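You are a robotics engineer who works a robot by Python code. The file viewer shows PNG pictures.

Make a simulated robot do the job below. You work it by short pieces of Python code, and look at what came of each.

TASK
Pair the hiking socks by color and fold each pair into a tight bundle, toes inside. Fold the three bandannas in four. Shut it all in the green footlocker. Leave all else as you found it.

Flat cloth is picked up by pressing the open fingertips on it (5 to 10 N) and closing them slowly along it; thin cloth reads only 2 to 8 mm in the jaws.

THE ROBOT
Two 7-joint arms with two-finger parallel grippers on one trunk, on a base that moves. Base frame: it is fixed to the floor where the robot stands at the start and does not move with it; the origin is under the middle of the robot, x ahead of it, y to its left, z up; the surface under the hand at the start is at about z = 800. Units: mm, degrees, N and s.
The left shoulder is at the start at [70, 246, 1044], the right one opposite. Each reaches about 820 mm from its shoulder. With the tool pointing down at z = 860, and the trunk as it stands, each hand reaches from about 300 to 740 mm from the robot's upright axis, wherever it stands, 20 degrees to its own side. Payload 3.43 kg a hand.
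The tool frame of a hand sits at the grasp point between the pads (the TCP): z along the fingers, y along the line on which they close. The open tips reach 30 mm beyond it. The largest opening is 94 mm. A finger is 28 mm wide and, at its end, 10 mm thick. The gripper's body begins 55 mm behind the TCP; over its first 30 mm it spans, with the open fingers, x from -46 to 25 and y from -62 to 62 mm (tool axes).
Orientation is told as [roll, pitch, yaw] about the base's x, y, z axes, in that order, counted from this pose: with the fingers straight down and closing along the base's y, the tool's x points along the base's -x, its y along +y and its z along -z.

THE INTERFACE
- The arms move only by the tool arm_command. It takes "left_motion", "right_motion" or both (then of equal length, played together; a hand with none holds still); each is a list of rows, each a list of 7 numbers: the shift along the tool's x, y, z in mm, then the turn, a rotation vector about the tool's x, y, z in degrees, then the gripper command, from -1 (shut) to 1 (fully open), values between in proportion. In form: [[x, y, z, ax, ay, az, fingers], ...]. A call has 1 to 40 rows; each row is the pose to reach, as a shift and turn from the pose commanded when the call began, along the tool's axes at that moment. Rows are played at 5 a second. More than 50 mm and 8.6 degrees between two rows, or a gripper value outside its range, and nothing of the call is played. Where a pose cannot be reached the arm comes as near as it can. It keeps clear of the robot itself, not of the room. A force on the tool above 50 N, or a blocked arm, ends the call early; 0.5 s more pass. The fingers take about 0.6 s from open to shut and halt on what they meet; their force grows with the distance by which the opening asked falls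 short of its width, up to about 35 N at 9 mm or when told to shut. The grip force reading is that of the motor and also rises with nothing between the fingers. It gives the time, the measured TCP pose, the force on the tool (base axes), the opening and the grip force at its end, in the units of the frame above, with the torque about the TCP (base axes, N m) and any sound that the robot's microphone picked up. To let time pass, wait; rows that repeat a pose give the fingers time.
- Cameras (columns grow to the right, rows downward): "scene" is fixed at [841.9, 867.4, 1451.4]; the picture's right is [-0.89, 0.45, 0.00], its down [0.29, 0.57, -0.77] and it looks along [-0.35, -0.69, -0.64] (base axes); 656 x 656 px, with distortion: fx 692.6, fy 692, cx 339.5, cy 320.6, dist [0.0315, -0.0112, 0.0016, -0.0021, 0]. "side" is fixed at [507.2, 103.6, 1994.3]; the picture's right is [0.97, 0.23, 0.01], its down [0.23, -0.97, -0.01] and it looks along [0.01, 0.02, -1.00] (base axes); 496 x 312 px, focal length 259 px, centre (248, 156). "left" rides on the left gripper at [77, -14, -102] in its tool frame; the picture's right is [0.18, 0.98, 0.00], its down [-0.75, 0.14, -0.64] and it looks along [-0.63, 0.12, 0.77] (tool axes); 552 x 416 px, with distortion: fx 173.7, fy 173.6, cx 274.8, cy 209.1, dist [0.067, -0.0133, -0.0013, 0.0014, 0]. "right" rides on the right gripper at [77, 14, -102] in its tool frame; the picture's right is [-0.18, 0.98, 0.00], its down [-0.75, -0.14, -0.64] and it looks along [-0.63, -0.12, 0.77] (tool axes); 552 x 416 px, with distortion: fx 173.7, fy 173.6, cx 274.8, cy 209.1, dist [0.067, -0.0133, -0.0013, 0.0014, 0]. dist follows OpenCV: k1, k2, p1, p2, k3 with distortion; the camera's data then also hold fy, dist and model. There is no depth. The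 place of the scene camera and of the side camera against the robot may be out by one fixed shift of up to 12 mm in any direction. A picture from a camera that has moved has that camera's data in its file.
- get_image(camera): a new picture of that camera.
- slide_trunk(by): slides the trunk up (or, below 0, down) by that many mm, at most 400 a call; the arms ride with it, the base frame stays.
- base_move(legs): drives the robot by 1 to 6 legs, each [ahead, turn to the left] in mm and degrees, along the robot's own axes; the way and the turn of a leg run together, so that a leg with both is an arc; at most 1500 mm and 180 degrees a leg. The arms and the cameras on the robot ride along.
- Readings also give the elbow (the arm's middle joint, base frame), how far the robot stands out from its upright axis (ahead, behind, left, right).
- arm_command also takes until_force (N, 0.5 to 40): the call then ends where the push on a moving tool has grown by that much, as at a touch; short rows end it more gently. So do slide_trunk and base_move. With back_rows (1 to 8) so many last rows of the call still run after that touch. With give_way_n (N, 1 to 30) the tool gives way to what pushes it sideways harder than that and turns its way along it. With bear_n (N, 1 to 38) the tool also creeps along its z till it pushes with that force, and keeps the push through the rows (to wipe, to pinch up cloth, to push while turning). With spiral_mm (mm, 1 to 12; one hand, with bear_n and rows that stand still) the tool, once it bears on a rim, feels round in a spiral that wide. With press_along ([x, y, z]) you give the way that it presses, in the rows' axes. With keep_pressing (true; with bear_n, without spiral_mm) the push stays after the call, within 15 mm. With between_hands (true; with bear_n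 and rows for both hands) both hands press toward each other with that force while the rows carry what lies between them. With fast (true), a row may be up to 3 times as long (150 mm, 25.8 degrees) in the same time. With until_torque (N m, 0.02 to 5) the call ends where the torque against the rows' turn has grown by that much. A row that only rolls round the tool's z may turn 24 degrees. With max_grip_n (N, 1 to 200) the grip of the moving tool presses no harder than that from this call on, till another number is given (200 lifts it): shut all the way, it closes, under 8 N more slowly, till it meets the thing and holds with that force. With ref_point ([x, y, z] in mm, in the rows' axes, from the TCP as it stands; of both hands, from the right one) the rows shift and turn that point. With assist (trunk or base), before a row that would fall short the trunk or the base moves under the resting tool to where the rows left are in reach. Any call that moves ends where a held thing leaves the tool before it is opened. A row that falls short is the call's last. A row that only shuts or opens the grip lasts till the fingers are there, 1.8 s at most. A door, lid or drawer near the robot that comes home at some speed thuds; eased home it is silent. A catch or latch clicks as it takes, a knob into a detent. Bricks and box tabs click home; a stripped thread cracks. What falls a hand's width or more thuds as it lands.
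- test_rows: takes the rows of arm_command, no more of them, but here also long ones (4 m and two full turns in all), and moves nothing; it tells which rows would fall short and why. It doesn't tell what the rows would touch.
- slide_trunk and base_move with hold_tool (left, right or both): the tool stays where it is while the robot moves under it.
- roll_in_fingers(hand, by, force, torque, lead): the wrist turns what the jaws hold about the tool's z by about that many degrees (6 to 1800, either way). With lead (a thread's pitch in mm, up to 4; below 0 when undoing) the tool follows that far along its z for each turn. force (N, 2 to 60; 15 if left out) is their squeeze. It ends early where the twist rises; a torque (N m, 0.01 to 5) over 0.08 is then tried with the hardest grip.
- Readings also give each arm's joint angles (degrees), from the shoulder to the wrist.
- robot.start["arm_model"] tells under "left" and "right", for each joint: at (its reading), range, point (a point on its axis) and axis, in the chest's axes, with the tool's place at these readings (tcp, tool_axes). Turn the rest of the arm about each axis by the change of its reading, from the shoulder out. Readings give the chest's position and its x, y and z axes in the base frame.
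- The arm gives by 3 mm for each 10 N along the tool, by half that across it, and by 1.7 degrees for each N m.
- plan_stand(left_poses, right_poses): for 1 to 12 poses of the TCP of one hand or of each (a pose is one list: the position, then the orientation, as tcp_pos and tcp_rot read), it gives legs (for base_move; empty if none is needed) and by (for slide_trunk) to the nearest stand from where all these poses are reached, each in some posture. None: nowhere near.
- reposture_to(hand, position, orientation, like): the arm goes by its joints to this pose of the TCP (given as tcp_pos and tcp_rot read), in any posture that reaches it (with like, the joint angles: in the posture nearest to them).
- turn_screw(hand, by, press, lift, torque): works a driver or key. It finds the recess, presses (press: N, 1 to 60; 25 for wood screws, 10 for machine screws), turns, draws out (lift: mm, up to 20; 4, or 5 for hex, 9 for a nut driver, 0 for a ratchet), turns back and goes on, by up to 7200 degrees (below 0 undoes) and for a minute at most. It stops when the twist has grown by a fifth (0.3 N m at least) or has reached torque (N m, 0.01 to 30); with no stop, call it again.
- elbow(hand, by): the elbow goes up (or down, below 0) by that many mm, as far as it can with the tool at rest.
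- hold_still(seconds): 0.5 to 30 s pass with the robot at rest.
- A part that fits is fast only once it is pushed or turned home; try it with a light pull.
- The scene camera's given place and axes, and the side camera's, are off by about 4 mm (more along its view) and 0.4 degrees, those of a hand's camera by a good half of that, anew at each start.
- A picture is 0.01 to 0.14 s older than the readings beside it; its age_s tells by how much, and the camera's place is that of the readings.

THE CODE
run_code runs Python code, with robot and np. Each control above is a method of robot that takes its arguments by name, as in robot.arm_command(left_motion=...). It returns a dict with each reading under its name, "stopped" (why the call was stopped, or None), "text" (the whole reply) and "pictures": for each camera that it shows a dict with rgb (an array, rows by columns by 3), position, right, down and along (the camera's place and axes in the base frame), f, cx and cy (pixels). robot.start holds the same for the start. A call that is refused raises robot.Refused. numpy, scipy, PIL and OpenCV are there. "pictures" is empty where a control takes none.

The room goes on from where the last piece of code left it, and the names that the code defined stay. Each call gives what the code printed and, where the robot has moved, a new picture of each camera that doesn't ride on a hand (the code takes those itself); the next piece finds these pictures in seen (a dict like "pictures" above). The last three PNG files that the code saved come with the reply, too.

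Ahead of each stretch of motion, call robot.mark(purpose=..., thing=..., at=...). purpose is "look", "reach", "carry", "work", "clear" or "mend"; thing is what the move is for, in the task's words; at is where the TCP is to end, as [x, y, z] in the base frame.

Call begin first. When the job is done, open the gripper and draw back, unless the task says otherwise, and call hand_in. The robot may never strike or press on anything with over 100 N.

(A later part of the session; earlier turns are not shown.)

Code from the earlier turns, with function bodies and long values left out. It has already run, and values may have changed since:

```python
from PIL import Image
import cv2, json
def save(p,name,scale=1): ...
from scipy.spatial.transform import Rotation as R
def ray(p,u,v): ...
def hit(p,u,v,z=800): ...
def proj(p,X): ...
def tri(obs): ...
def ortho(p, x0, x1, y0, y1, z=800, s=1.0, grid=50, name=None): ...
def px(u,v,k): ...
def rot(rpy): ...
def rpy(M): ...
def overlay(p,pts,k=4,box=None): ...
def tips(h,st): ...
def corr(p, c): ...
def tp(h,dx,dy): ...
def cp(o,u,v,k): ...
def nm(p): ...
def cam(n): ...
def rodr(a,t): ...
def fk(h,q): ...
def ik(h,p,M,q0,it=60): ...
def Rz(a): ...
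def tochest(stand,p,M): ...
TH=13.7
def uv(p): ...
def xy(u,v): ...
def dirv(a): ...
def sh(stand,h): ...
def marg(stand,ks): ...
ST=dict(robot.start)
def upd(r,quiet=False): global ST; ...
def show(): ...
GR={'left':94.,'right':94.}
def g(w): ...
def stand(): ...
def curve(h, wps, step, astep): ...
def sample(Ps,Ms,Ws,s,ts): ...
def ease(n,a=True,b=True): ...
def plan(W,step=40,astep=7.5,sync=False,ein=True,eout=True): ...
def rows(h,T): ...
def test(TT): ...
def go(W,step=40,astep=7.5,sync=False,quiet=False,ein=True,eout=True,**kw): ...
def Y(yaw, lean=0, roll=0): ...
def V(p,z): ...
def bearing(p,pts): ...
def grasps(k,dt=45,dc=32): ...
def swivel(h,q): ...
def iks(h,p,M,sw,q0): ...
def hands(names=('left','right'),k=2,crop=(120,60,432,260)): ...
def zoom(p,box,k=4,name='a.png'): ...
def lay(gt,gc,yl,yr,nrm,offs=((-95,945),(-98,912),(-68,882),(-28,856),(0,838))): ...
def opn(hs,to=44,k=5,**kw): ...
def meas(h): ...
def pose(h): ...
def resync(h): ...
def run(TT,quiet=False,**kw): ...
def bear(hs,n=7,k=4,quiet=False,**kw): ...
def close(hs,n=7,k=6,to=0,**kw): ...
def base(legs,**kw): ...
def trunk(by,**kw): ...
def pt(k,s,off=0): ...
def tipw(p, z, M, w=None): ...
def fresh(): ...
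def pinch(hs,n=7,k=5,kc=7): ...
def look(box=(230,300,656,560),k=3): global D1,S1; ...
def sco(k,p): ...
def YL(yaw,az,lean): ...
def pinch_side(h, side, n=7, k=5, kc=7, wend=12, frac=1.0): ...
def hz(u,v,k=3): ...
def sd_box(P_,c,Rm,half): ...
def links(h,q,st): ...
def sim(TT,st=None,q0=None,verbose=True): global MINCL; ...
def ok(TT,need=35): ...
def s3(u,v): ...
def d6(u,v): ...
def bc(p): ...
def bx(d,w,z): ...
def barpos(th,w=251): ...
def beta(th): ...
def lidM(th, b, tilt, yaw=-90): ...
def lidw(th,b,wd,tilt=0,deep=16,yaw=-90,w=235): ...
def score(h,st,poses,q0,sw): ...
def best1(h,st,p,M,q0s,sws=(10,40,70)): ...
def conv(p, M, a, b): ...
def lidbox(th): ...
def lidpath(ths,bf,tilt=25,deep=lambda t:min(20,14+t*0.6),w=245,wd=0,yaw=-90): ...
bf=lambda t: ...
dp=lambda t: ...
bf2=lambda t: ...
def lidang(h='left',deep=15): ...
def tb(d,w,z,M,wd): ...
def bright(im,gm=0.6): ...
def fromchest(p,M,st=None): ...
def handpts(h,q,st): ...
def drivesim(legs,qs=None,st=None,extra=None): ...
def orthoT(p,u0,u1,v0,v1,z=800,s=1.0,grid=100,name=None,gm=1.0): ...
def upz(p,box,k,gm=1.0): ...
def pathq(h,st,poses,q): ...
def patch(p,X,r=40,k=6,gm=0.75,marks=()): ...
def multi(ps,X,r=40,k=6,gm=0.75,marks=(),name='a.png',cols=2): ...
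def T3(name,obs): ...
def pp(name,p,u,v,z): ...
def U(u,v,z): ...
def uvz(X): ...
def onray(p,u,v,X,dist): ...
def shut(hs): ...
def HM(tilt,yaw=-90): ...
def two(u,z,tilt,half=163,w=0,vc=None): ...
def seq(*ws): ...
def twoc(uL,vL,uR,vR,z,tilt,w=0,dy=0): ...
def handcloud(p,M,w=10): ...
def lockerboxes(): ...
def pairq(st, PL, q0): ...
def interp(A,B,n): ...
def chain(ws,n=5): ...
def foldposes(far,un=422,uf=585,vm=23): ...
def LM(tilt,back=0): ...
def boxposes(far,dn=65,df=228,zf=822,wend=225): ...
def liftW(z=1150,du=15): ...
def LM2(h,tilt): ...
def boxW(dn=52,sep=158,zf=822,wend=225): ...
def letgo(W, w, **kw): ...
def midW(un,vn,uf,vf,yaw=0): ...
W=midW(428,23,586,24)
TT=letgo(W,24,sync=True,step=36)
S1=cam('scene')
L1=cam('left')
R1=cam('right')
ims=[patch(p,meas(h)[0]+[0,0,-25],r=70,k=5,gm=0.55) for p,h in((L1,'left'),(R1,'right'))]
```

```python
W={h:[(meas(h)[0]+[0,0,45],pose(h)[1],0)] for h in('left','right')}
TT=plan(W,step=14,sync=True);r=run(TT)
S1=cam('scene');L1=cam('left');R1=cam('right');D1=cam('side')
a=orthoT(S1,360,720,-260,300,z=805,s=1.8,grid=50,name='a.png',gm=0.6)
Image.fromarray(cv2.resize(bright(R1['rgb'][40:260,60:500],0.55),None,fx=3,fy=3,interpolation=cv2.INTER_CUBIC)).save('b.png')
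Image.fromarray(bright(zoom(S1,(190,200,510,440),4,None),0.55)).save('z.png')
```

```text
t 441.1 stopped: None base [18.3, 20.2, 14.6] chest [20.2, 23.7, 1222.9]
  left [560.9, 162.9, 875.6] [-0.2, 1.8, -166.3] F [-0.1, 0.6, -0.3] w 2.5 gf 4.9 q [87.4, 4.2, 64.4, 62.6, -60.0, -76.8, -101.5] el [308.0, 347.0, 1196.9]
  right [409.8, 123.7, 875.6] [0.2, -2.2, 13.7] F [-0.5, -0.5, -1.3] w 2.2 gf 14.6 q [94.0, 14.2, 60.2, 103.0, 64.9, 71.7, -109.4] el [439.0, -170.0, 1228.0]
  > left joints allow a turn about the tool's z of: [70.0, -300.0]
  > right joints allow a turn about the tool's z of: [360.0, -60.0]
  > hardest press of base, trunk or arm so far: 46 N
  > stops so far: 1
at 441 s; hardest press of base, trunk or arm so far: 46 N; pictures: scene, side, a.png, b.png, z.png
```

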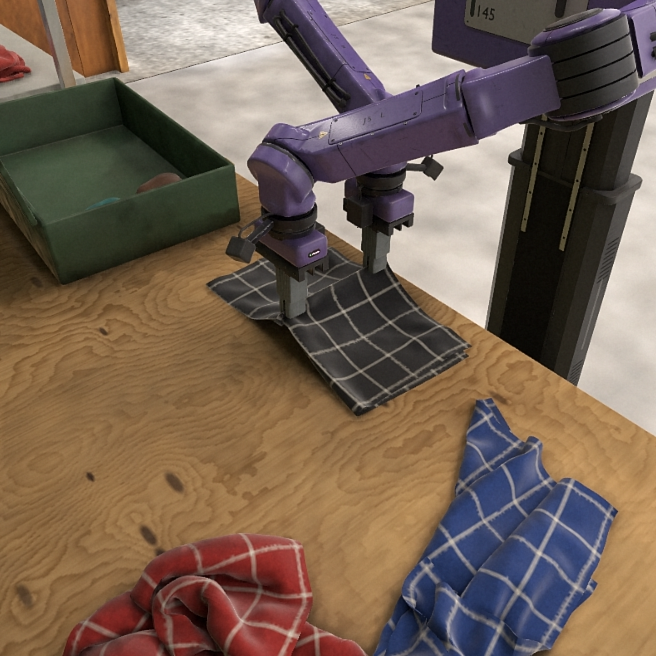

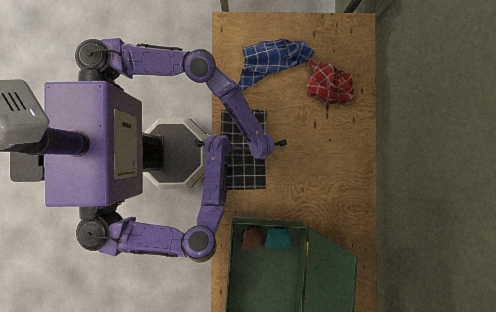

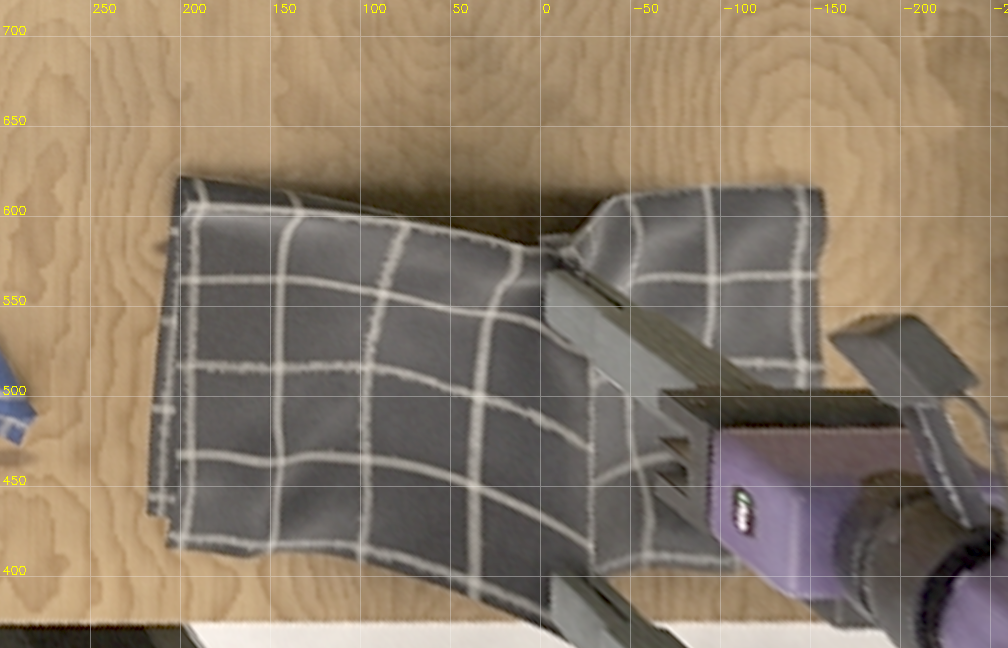

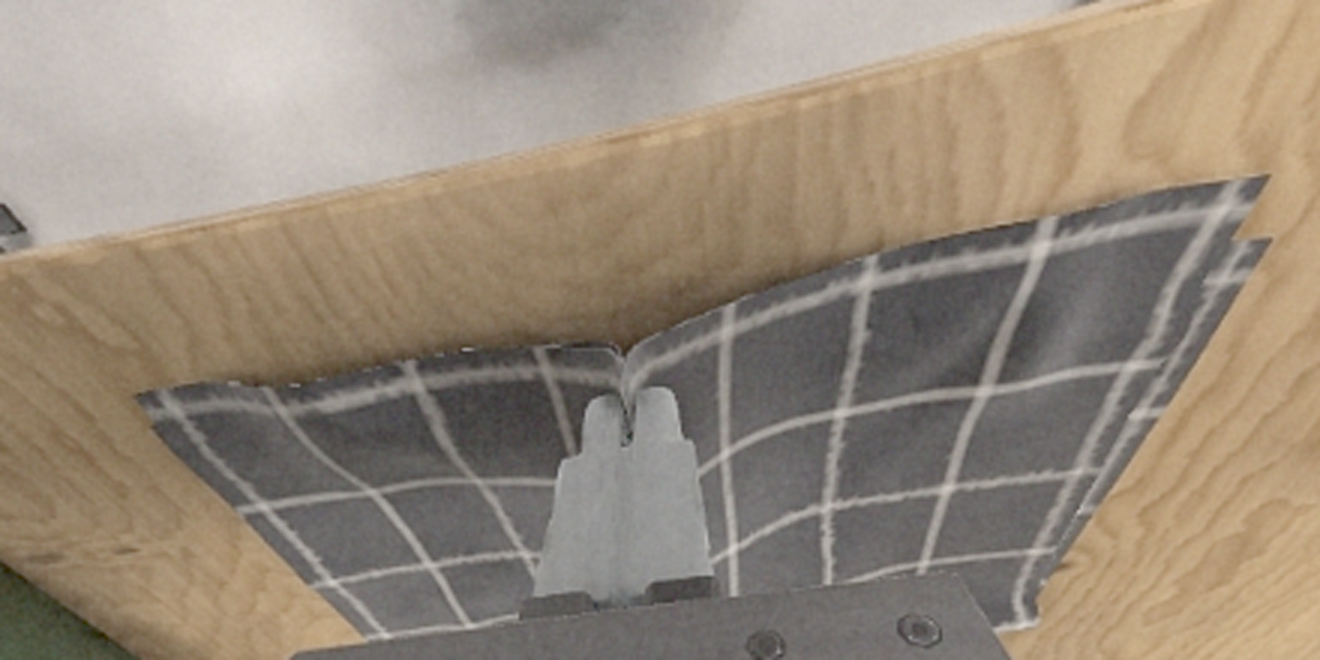

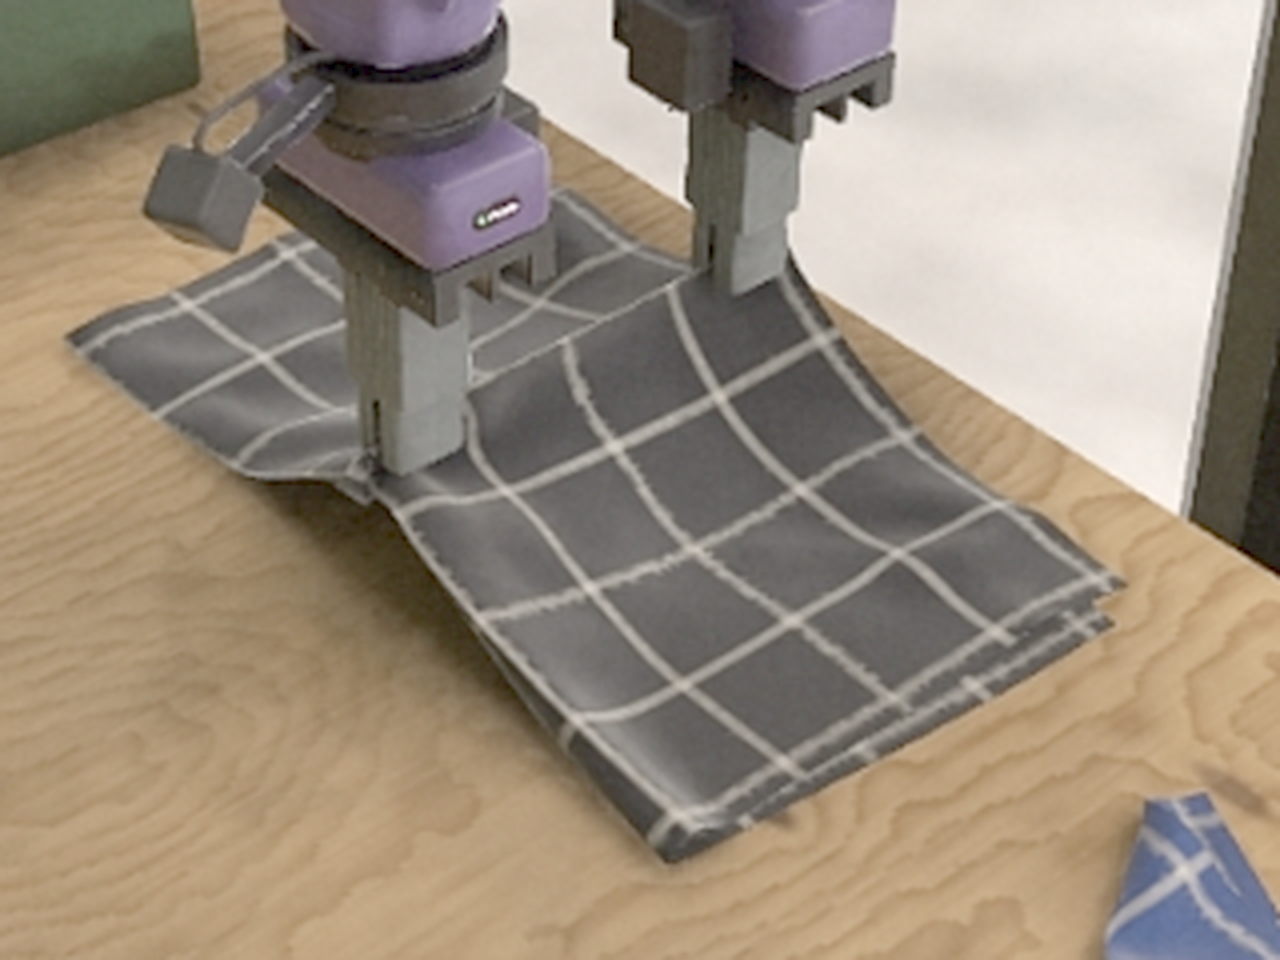

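```python
ims=[patch(p,meas(h)[0]+[0,0,-42],r=45,k=8,gm=0.5) for p,h in((L1,'left'),(R1,'right'))]
Image.fromarray(np.hstack(ims)).save('b.png')
Image.fromarray(cv2.resize(bright(L1['rgb'][40:260,60:500],0.55),None,fx=3,fy=3,interpolation=cv2.INTER_CUBIC)).save('a.png')
for uvp in((268,154),(240,155),(200,161),(150,168),(300,139),(350,125)):
    print(uvp,uvz(hit(R1,*uvp,802)),uvz(hit(R1,*uvp,825)),uvz(hit(R1,*uvp,845)))
```

```text
(268, 154) [421.  20. 802.] [410.  23. 825.] [402.  25. 845.]
(240, 155) [416.  -8. 802.] [407.  -2. 825.] [398.   4. 845.]
(200, 161) [415. -51. 802.] [406. -39. 825.] [398. -28. 845.]
(150, 168) [ 414. -106.  802.] [405. -86. 825.] [397. -69. 845.]
(300, 139) [412.  54. 802.] [403.  52. 825.] [395.  50. 845.]
(350, 125) [409.  99. 802.] [400.  91. 825.] [393.  84. 845.]
at 441 s; hardest press of base, trunk or arm so far: 46 N; pictures: b.png, a.png
```

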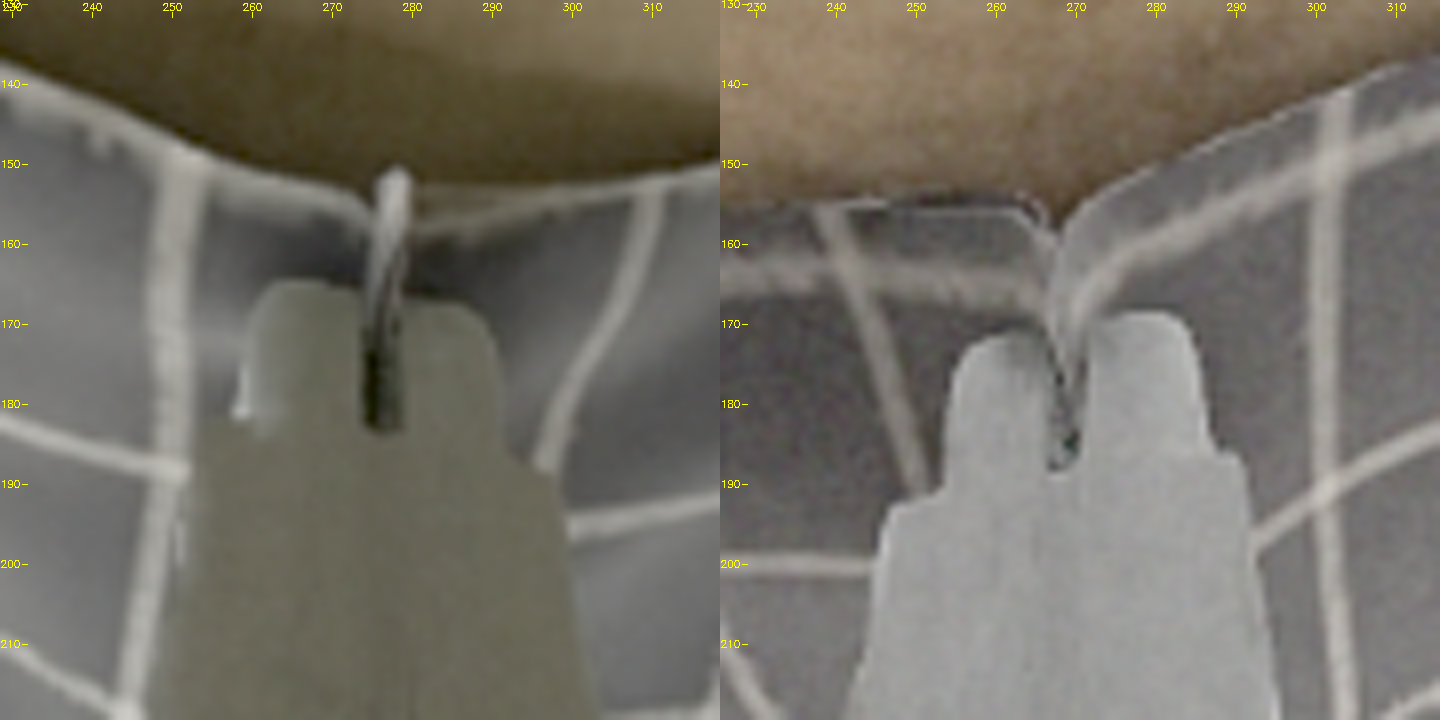

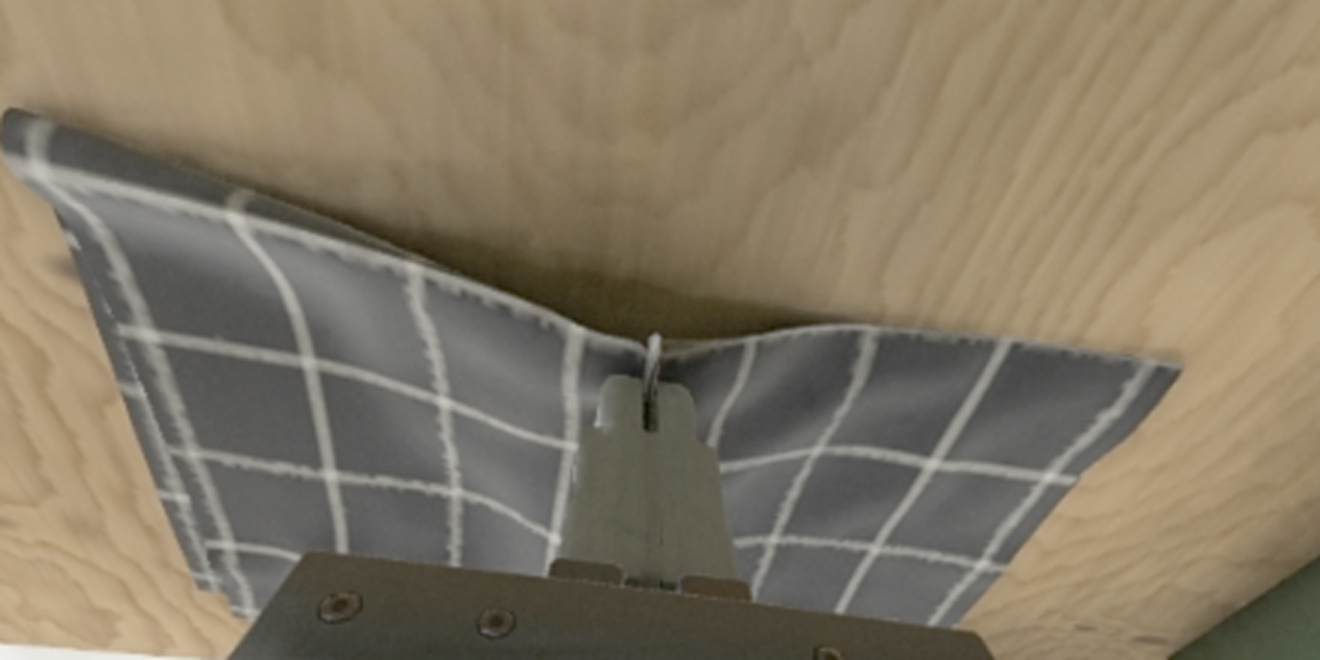

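```python
W={h:[(pose(h)[0]+[0,0,105],pose(h)[1],0)] for h in('left','right')}
TT=plan(W,step=22,sync=True);r=run(TT)
S1=cam('scene');L1=cam('left');R1=cam('right');D1=cam('side')
Image.fromarray(cv2.resize(bright(R1['rgb'][20:240,120:420],0.55),None,fx=4,fy=4,interpolation=cv2.INTER_CUBIC)).save('b.png')
Image.fromarray(bright(zoom(S1,(190,150,510,440),4,None),0.55)).save('z.png')
```

```text
t 443.0 stopped: None base [18.3, 20.2, 14.6] chest [20.2, 23.7, 1223.0]
  left [561.3, 163.1, 981.0] [-0.2, 1.8, -166.2] F [-0.6, 0.8, -0.3] w 2.5 gf 5.1 q [98.0, 8.3, 69.2, 70.3, -51.5, -87.7, -96.0] el [303.0, 366.0, 1253.0]
  right [410.0, 124.0, 980.5] [0.2, -2.2, 13.7] F [-0.3, -0.6, -0.5] w 2.2 gf 14.4 q [105.8, 18.3, 66.9, 109.4, 73.6, 80.7, -115.1] el [433.0, -191.0, 1289.0]
  > left joints allow a turn about the tool's z of: [80.0, -280.0]
  > right joints allow a turn about the tool's z of: [350.0, -50.0]
  > hardest press of base, trunk or arm so far: 46 N
  > stops so far: 1
at 443 s; hardest press of base, trunk or arm so far: 46 N; pictures: scene, side, b.png, z.png
```

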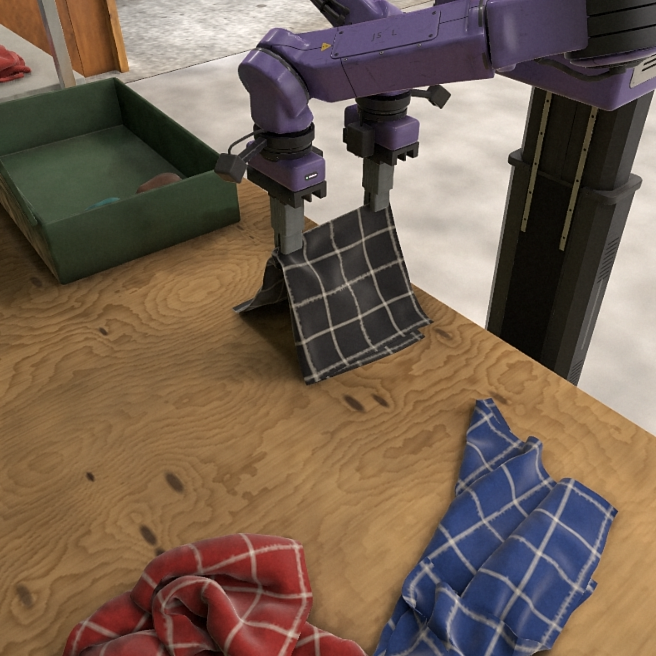

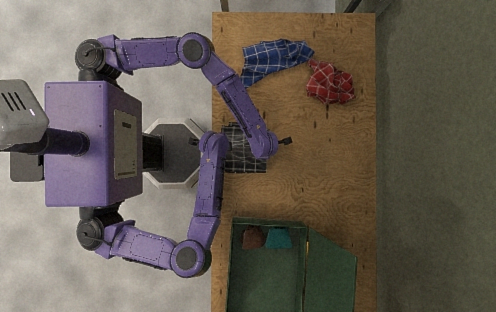

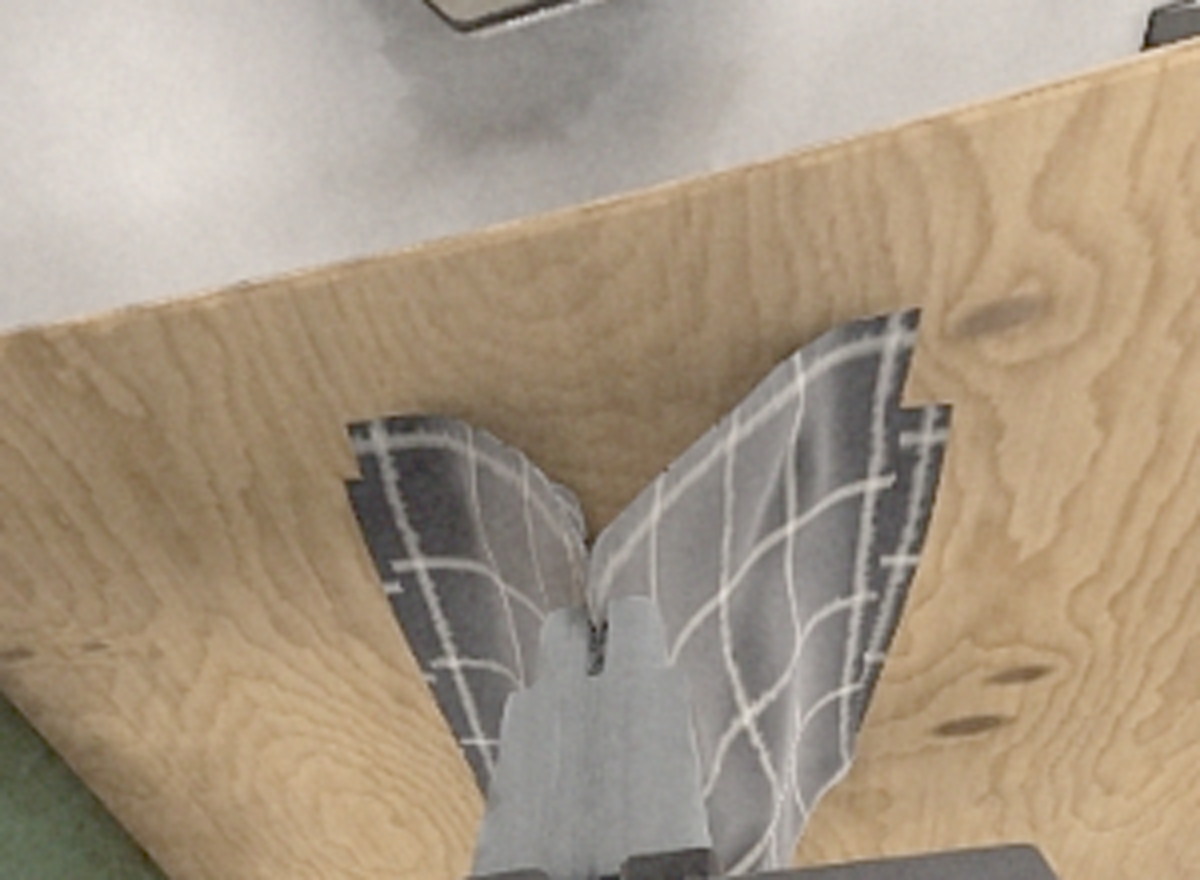

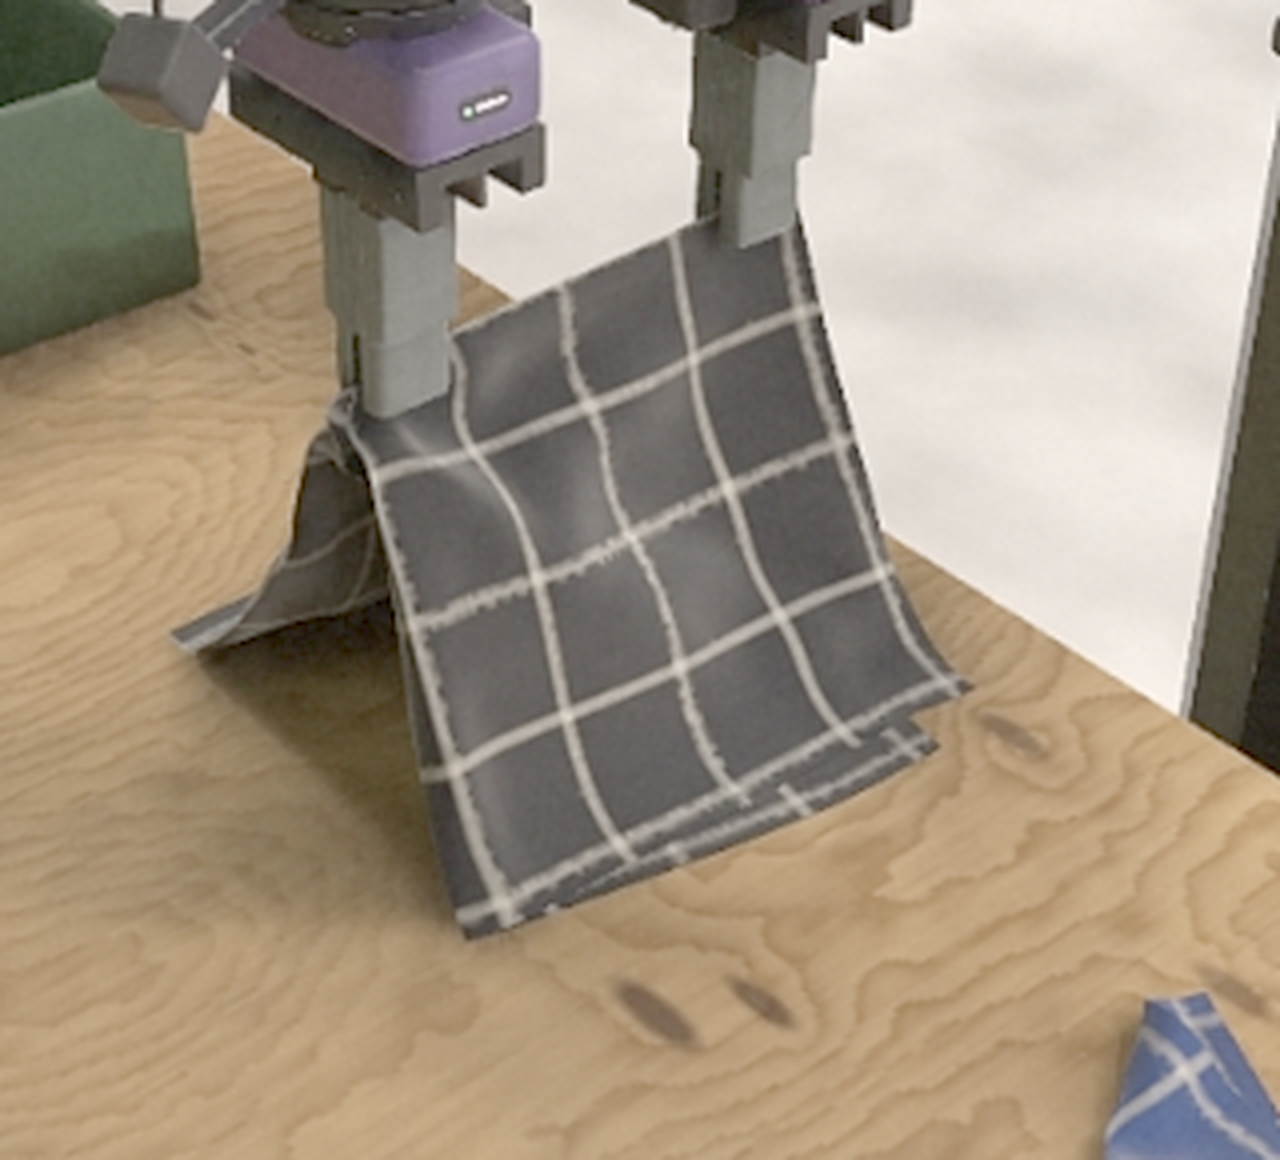

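```python
def liftW(z=1150,du=25):
    W={}
    for h in('left','right'):
        p,M=pose(h);t=p+30*M[:,2];u,v=uv(t)
        Mx=R.from_rotvec(np.radians(9 if h=='left' else 14)*np.r_[dirv(TH+(150 if h=='left' else 200)+90),0]).as_matrix()@M
        W[h]=[tipw(xy(u+du,v),z,Mx,0)]
    return W
W2=liftW();TT=plan(W2,step=30,sync=True)
legs=[[0,-76],[375,0],[105,56]]
q=sim(TT);st=drivesim(legs,qs=q)
bp=boxW(dn=52,sep=157)
print(pairq(st,{h:chain([conv(*W2[h][-1][:2],stand(),st)]+bp[h],3) for h in bp},q))
if ok(TT):
    robot.mark(purpose='carry',thing='black bandanna',at=list(bp['right'][-1][0]))
    run(TT)
    S1=cam('scene');R1=cam('right')
    Image.fromarray(cv2.resize(bright(R1['rgb'][20:240,120:420],0.55),None,fx=3,fy=3,interpolation=cv2.INTER_CUBIC)).save('b.png')
    Image.fromarray(bright(zoom(S1,(190,0,510,290),3,None),0.55)).save('z.png')
```

```text
left n 9 maxerr 0.4 qend [ 115.   11.   78.   69.  -39. -100.  -94.] qmin [  99.    9.   70.   69.  -51. -100.  -96.] qmax [115.  12.  78.  73. -39. -88. -94.] clear table 269 elbow end [ 276.  374. 1339.]
right n 9 maxerr 0.3 qend [ 126.   26.   79.  112.   80.   92. -123.] qmin [ 107.   19.   68.  110.   74.   82. -123.] qmax [ 126.   26.   79.  114.   80.   92. -115.] clear table 269 elbow end [ 391. -237. 1380.]
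end 283 -362 -6 uv [ 189. -418.] [((40, 283, -362, -6), ('left', 'lid')), ((75, 205, -316, -55), ('left', 'postR')), ((147, 283, -362, -6), ('right', 'postR')), ((174, 199, -306, -62), ('body', 'table')), ((176, 272, -360, -12), ('body', 'locker'))]
(0.1, 11, 6, (10, 'left', 'socks'), {'left': array([  97.3,   28.1,   48. ,  106.1, -103.2,  -38.4,  -61.8]), 'right': array([  90.8,   -5.7,   57.1,  100.2,   56.3,   92.6, -116. ])})
left n 9 maxerr 0.4 qend [ 115.   11.   78.   69.  -39. -100.  -94.] qmin [  99.    9.   70.   69.  -51. -100.  -96.] qmax [115.  12.  78.  73. -39. -88. -94.] clear table 269 elbow end [ 276.  374. 1339.]
right n 9 maxerr 0.3 qend [ 126.   26.   79.  112.   80.   92. -123.] qmin [ 107.   19.   68.  110.   74.   82. -123.] qmax [ 126.   26.   79.  114.   80.   92. -115.] clear table 269 elbow end [ 391. -237. 1380.]
TEST every row is in reach
t 445.2 stopped: None base [18.3, 20.2, 14.6] chest [20.1, 23.6, 1222.9]
  left [581.1, 171.1, 1178.6] [4.2, 9.5, -165.8] F [-0.6, 0.3, -0.2] w 2.5 gf 4.8 q [115.6, 11.1, 76.3, 68.4, -38.3, -99.7, -95.0] el [275.0, 372.0, 1342.0]
  right [429.4, 126.2, 1177.2] [5.0, -15.2, 13.0] F [1.1, 0.1, -0.8] w 2.2 gf 14.7 q [126.3, 25.4, 78.8, 111.4, 80.3, 92.0, -123.2] el [391.0, -236.0, 1380.0]
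  > left joints allow a turn about the tool's z of: [110.0, -280.0]
  > right joints allow a turn about the tool's z of: [340.0, -50.0]
  > hardest press of base, trunk or arm so far: 46 N
  > stops so far: 1
at 445 s; hardest press of base, trunk or arm so far: 46 N; pictures: scene, side, b.png, z.png
```

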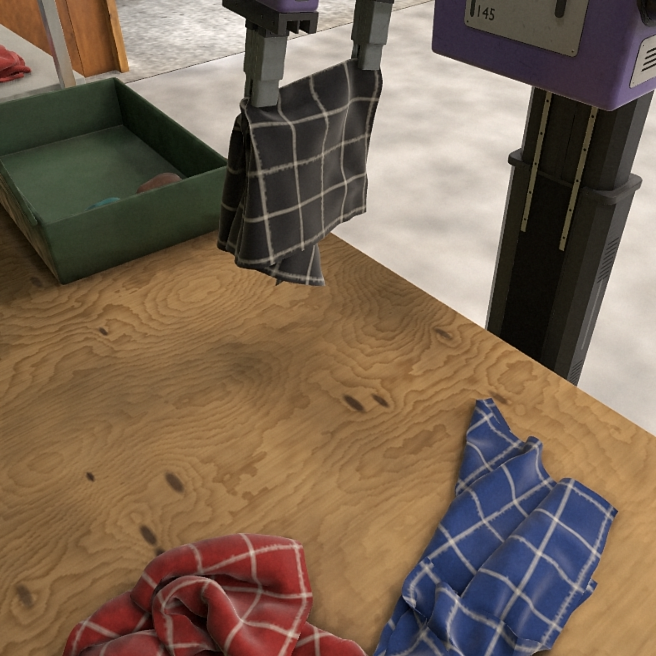

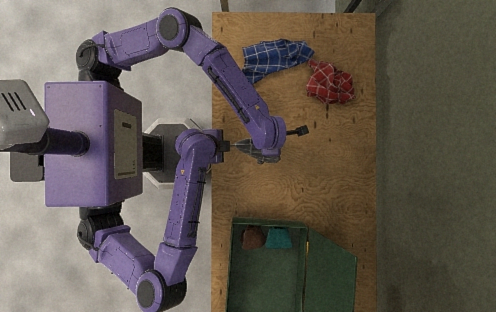

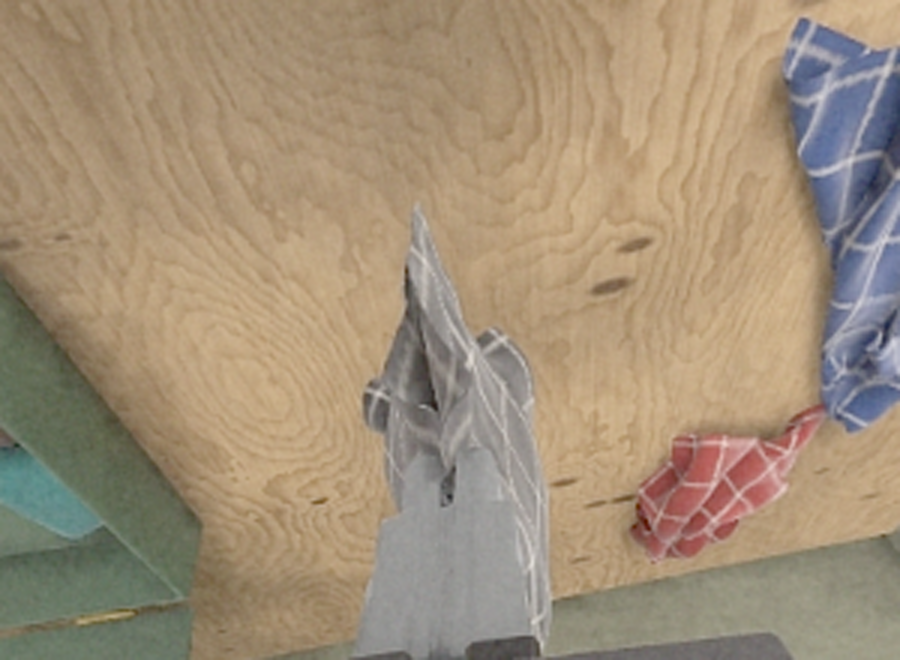

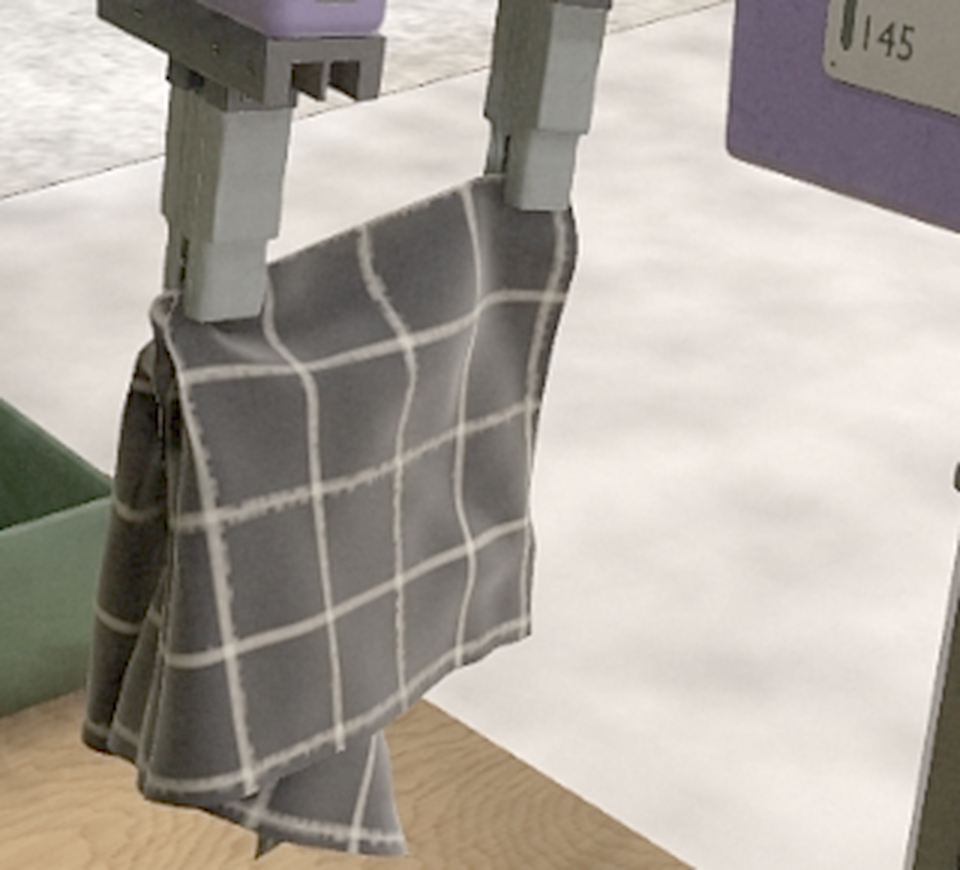

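```python
p,M=pose('left');pr,Mr=pose('right')
W={'left':[(p-35*M[:,2],M,34),(U(590,130,1220),Y(TH-145,-12),45),(U(520,220,1150),Y(TH-100,-50),56),(U(440,190,1060),Y(TH-68,-82),56)],
   'right':[(pr+[0,0,3],Mr,0),(U(450,-10,1215),Y(TH,-18),0),(U(480,-40,1270),Y(TH,-26),0),(U(505,-40,1310),Y(TH,-32),0)]}
GR['left']=30
TT=plan(W,sync=True)
TT={h:(np.vstack([pose(h)[0],T[0]]),np.concatenate([[pose(h)[1]],T[1]]),np.r_[GR[h],T[2]]) for h,T in TT.items()}
if ok(TT):
    robot.mark(purpose='mend',thing='black bandanna',at=list(W['left'][-1][0]))
    run(TT)
```

```text
left n 27 maxerr 0.5 qend [  98.   88.   56.  129.   14.  -32. -111.] qmin [  98.   11.   56.   59.  -38. -123. -111.] qmax [122.  88.  77. 129.  14. -32. -52.] clear postL 160 elbow end [ -13.  568. 1211.]
right n 27 maxerr 0.1 qend [ 142.   30.   76.  103.   75.  100. -140.] qmin [ 127.   25.   76.  103.   75.   92. -140.] qmax [ 142.   32.   79.  112.   81.  100. -123.] clear locker 405 elbow end [ 344. -271. 1426.]
TEST every row is in reach
t 452.2 stopped: None base [18.3, 20.2, 14.6] chest [20.2, 23.8, 1222.9]
  left [382.4, 289.7, 1058.5] [-2.2, -82.1, -51.8] F [3.0, 1.5, 1.4] w 55.4 gf 0.0 q [98.7, 88.4, 54.6, 128.9, 15.0, -31.7, -112.1] el [-13.0, 568.0, 1211.0]
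  right [502.9, 81.7, 1307.6] [0.0, -31.7, 13.6] F [-0.3, -0.2, -0.6] w 2.2 gf 14.5 q [140.6, 29.9, 76.5, 102.7, 74.1, 100.3, -140.3] el [347.0, -269.0, 1424.0]
  > left joints allow a turn about the tool's z of: [60.0, -280.0]
  > right joints allow a turn about the tool's z of: [350.0, -30.0]
  > hardest press of base, trunk or arm so far: 46 N
  > stops so far: 1
at 452 s; hardest press of base, trunk or arm so far: 46 N; pictures: scene, side
```

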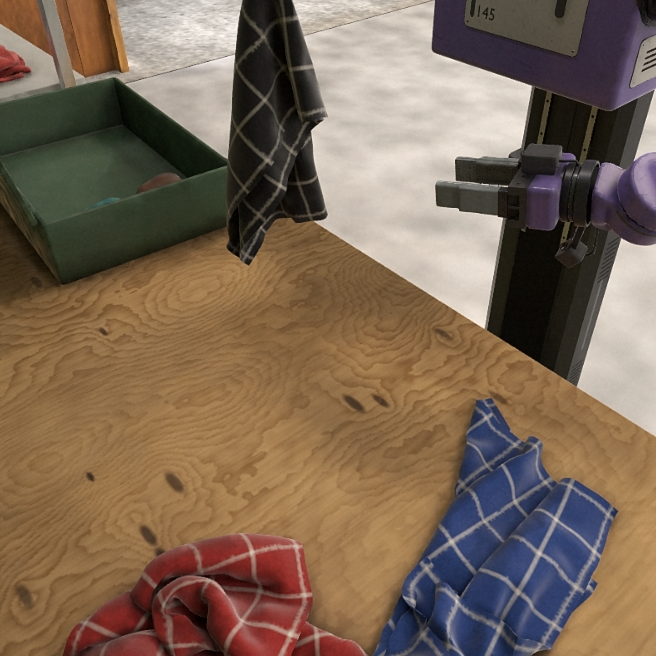

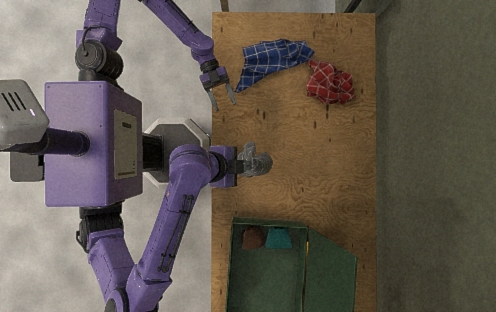

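```python
L1=cam('left');S1=cam('scene');D1=cam('side');R1=cam('right')
Image.fromarray(cv2.resize(bright(L1['rgb'][20:260,130:410],0.55),None,fx=4,fy=4,interpolation=cv2.INTER_CUBIC)).save('a.png')
Image.fromarray(bright(zoom(S1,(190,0,430,330),3,None),0.55)).save('z.png')
Image.fromarray(cv2.resize(bright(R1['rgb'][0:220,130:410],0.55),None,fx=3,fy=3,interpolation=cv2.INTER_CUBIC)).save('b.png')
```

```text
at 454 s; hardest press of base, trunk or arm so far: 46 N; pictures: a.png, z.png, b.png
```

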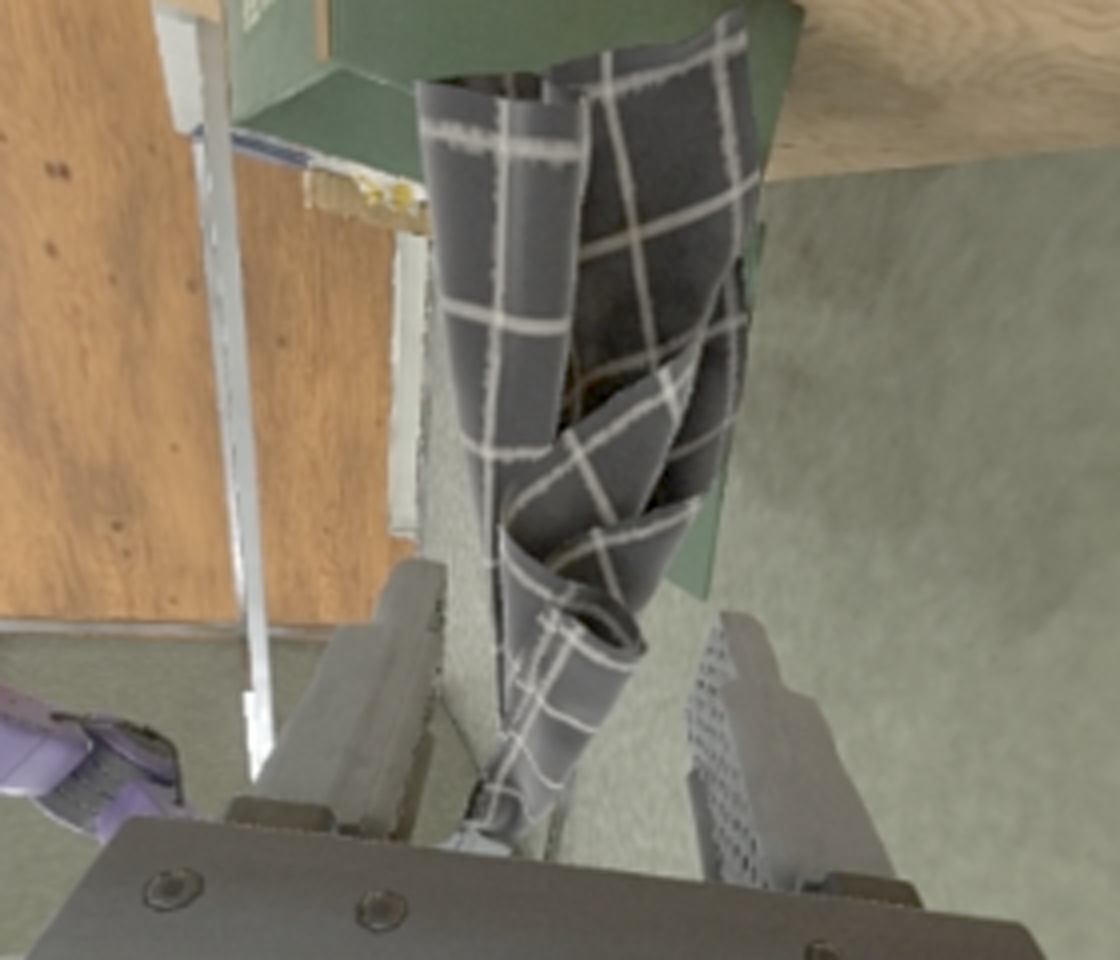

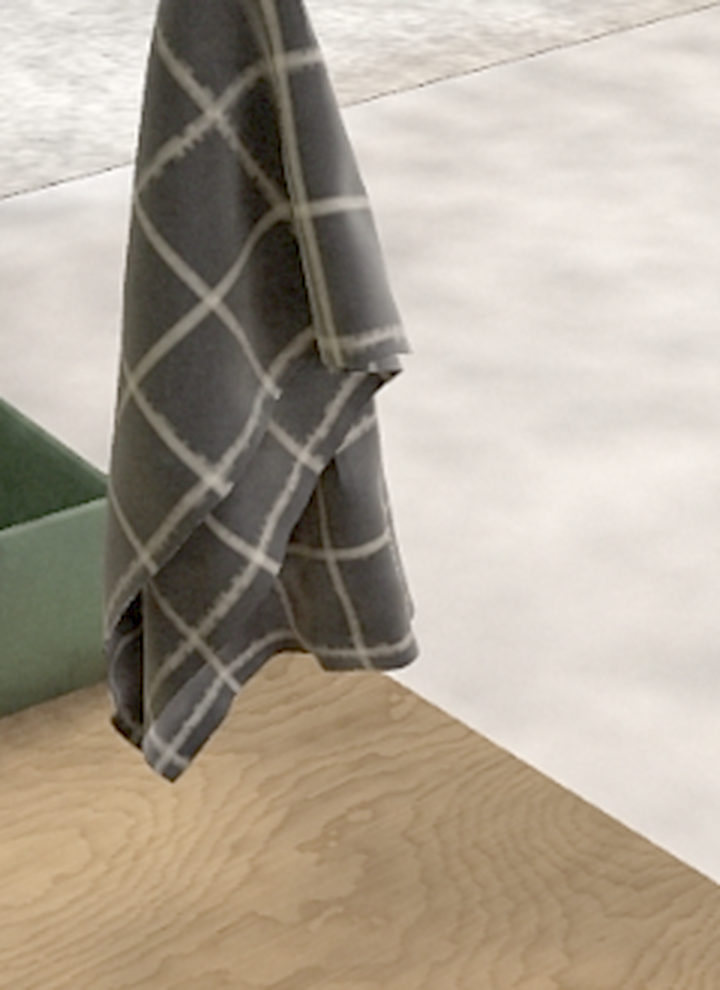

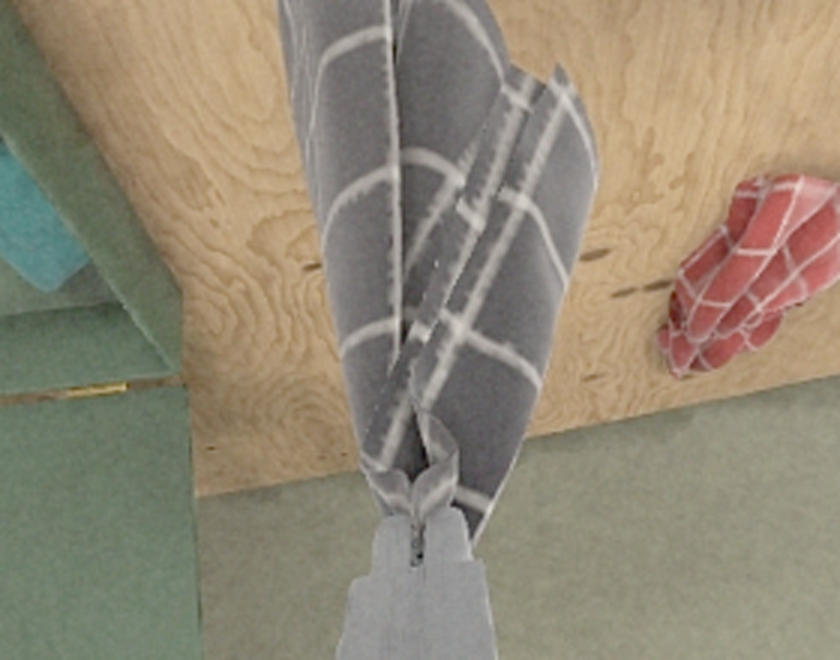

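```python
T3('upper corners',[(L1,266,174),(S1,326,118)]);T3('lower',[(L1,313,23),(S1,247,264)])
TT=plan({'right':[(U(500,-55,1310),Y(TH-45,-5),0),(U(495,-70,1305),Y(TH-95,38),0)]},astep=6.5)
if ok(TT):
    robot.mark(purpose='mend',thing='black bandanna',at=list(U(495,-70,1305)))
    run(TT)
```

```text
upper corners uv [510.  19.] z 1103.3 [4.3, 4.3]
lower uv [590. -70.] z 881.8 [5.0, 5.0]
right n 20 maxerr 0.5 qend [121.  49.  90.  99. 106.  91. -56.] qmin [ 121.   22.   72.   80.   75.   91. -139.] qmax [142.  49.  90. 102. 106. 126. -56.] clear locker 383 elbow end [ 375. -346. 1331.]
TEST every row is in reach
t 458.1 stopped: None base [18.3, 20.2, 14.6] chest [20.2, 23.9, 1222.9]
  left [382.5, 289.9, 1058.7] [-2.2, -82.1, -52.0] F [2.7, 1.5, 0.9] w 55.4 gf 0.1 q [98.8, 88.4, 54.6, 128.8, 14.9, -31.8, -111.9] el [-13.0, 568.0, 1211.0]
  right [500.6, 50.1, 1303.2] [-0.4, 38.1, -81.7] F [0.6, 0.3, -0.8] w 2.2 gf 13.9 q [121.2, 49.0, 89.1, 98.3, 106.9, 90.6, -56.7] el [375.0, -345.0, 1332.0]
  > right joints allow a turn about the tool's z of: [250.0, -110.0]
  > hardest press of base, trunk or arm so far: 46 N
  > stops so far: 1
at 458 s; hardest press of base, trunk or arm so far: 46 N; pictures: scene, side
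```

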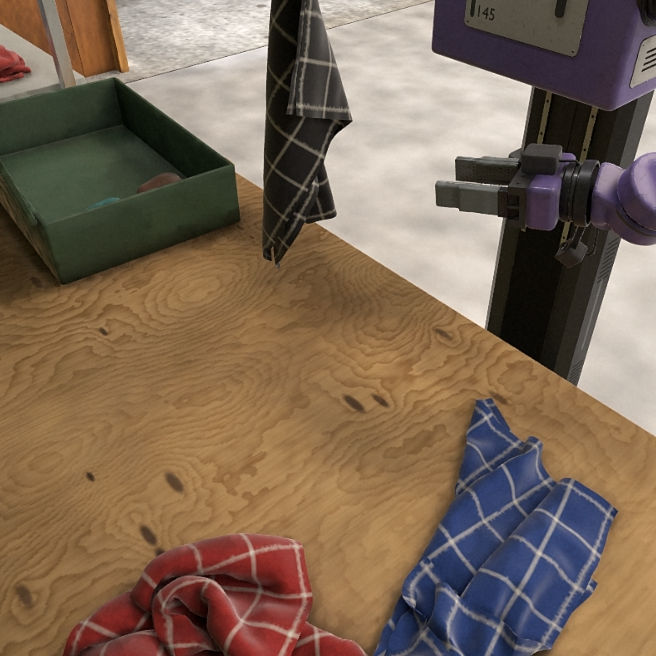

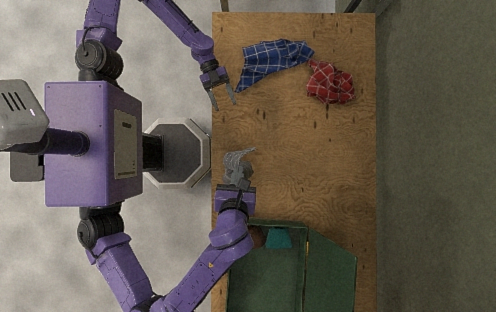

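```python
L1=cam('left');S1=cam('scene');D1=cam('side');R1=cam('right')
Image.fromarray(cv2.resize(bright(L1['rgb'][20:260,130:410],0.55),None,fx=4,fy=4,interpolation=cv2.INTER_CUBIC)).save('a.png')
Image.fromarray(bright(zoom(S1,(190,0,430,330),3,None),0.55)).save('z.png')
Image.fromarray(np.hstack([cv2.resize(bright(R1['rgb'][0:240,130:410],0.55),None,fx=2.5,fy=2.5,interpolation=cv2.INTER_CUBIC),patch(D1,U(500,-30,1100),r=30,k=10)])).save('b.png')
```

```text
at 460 s; hardest press of base, trunk or arm so far: 46 N; pictures: a.png, z.png, b.png
```

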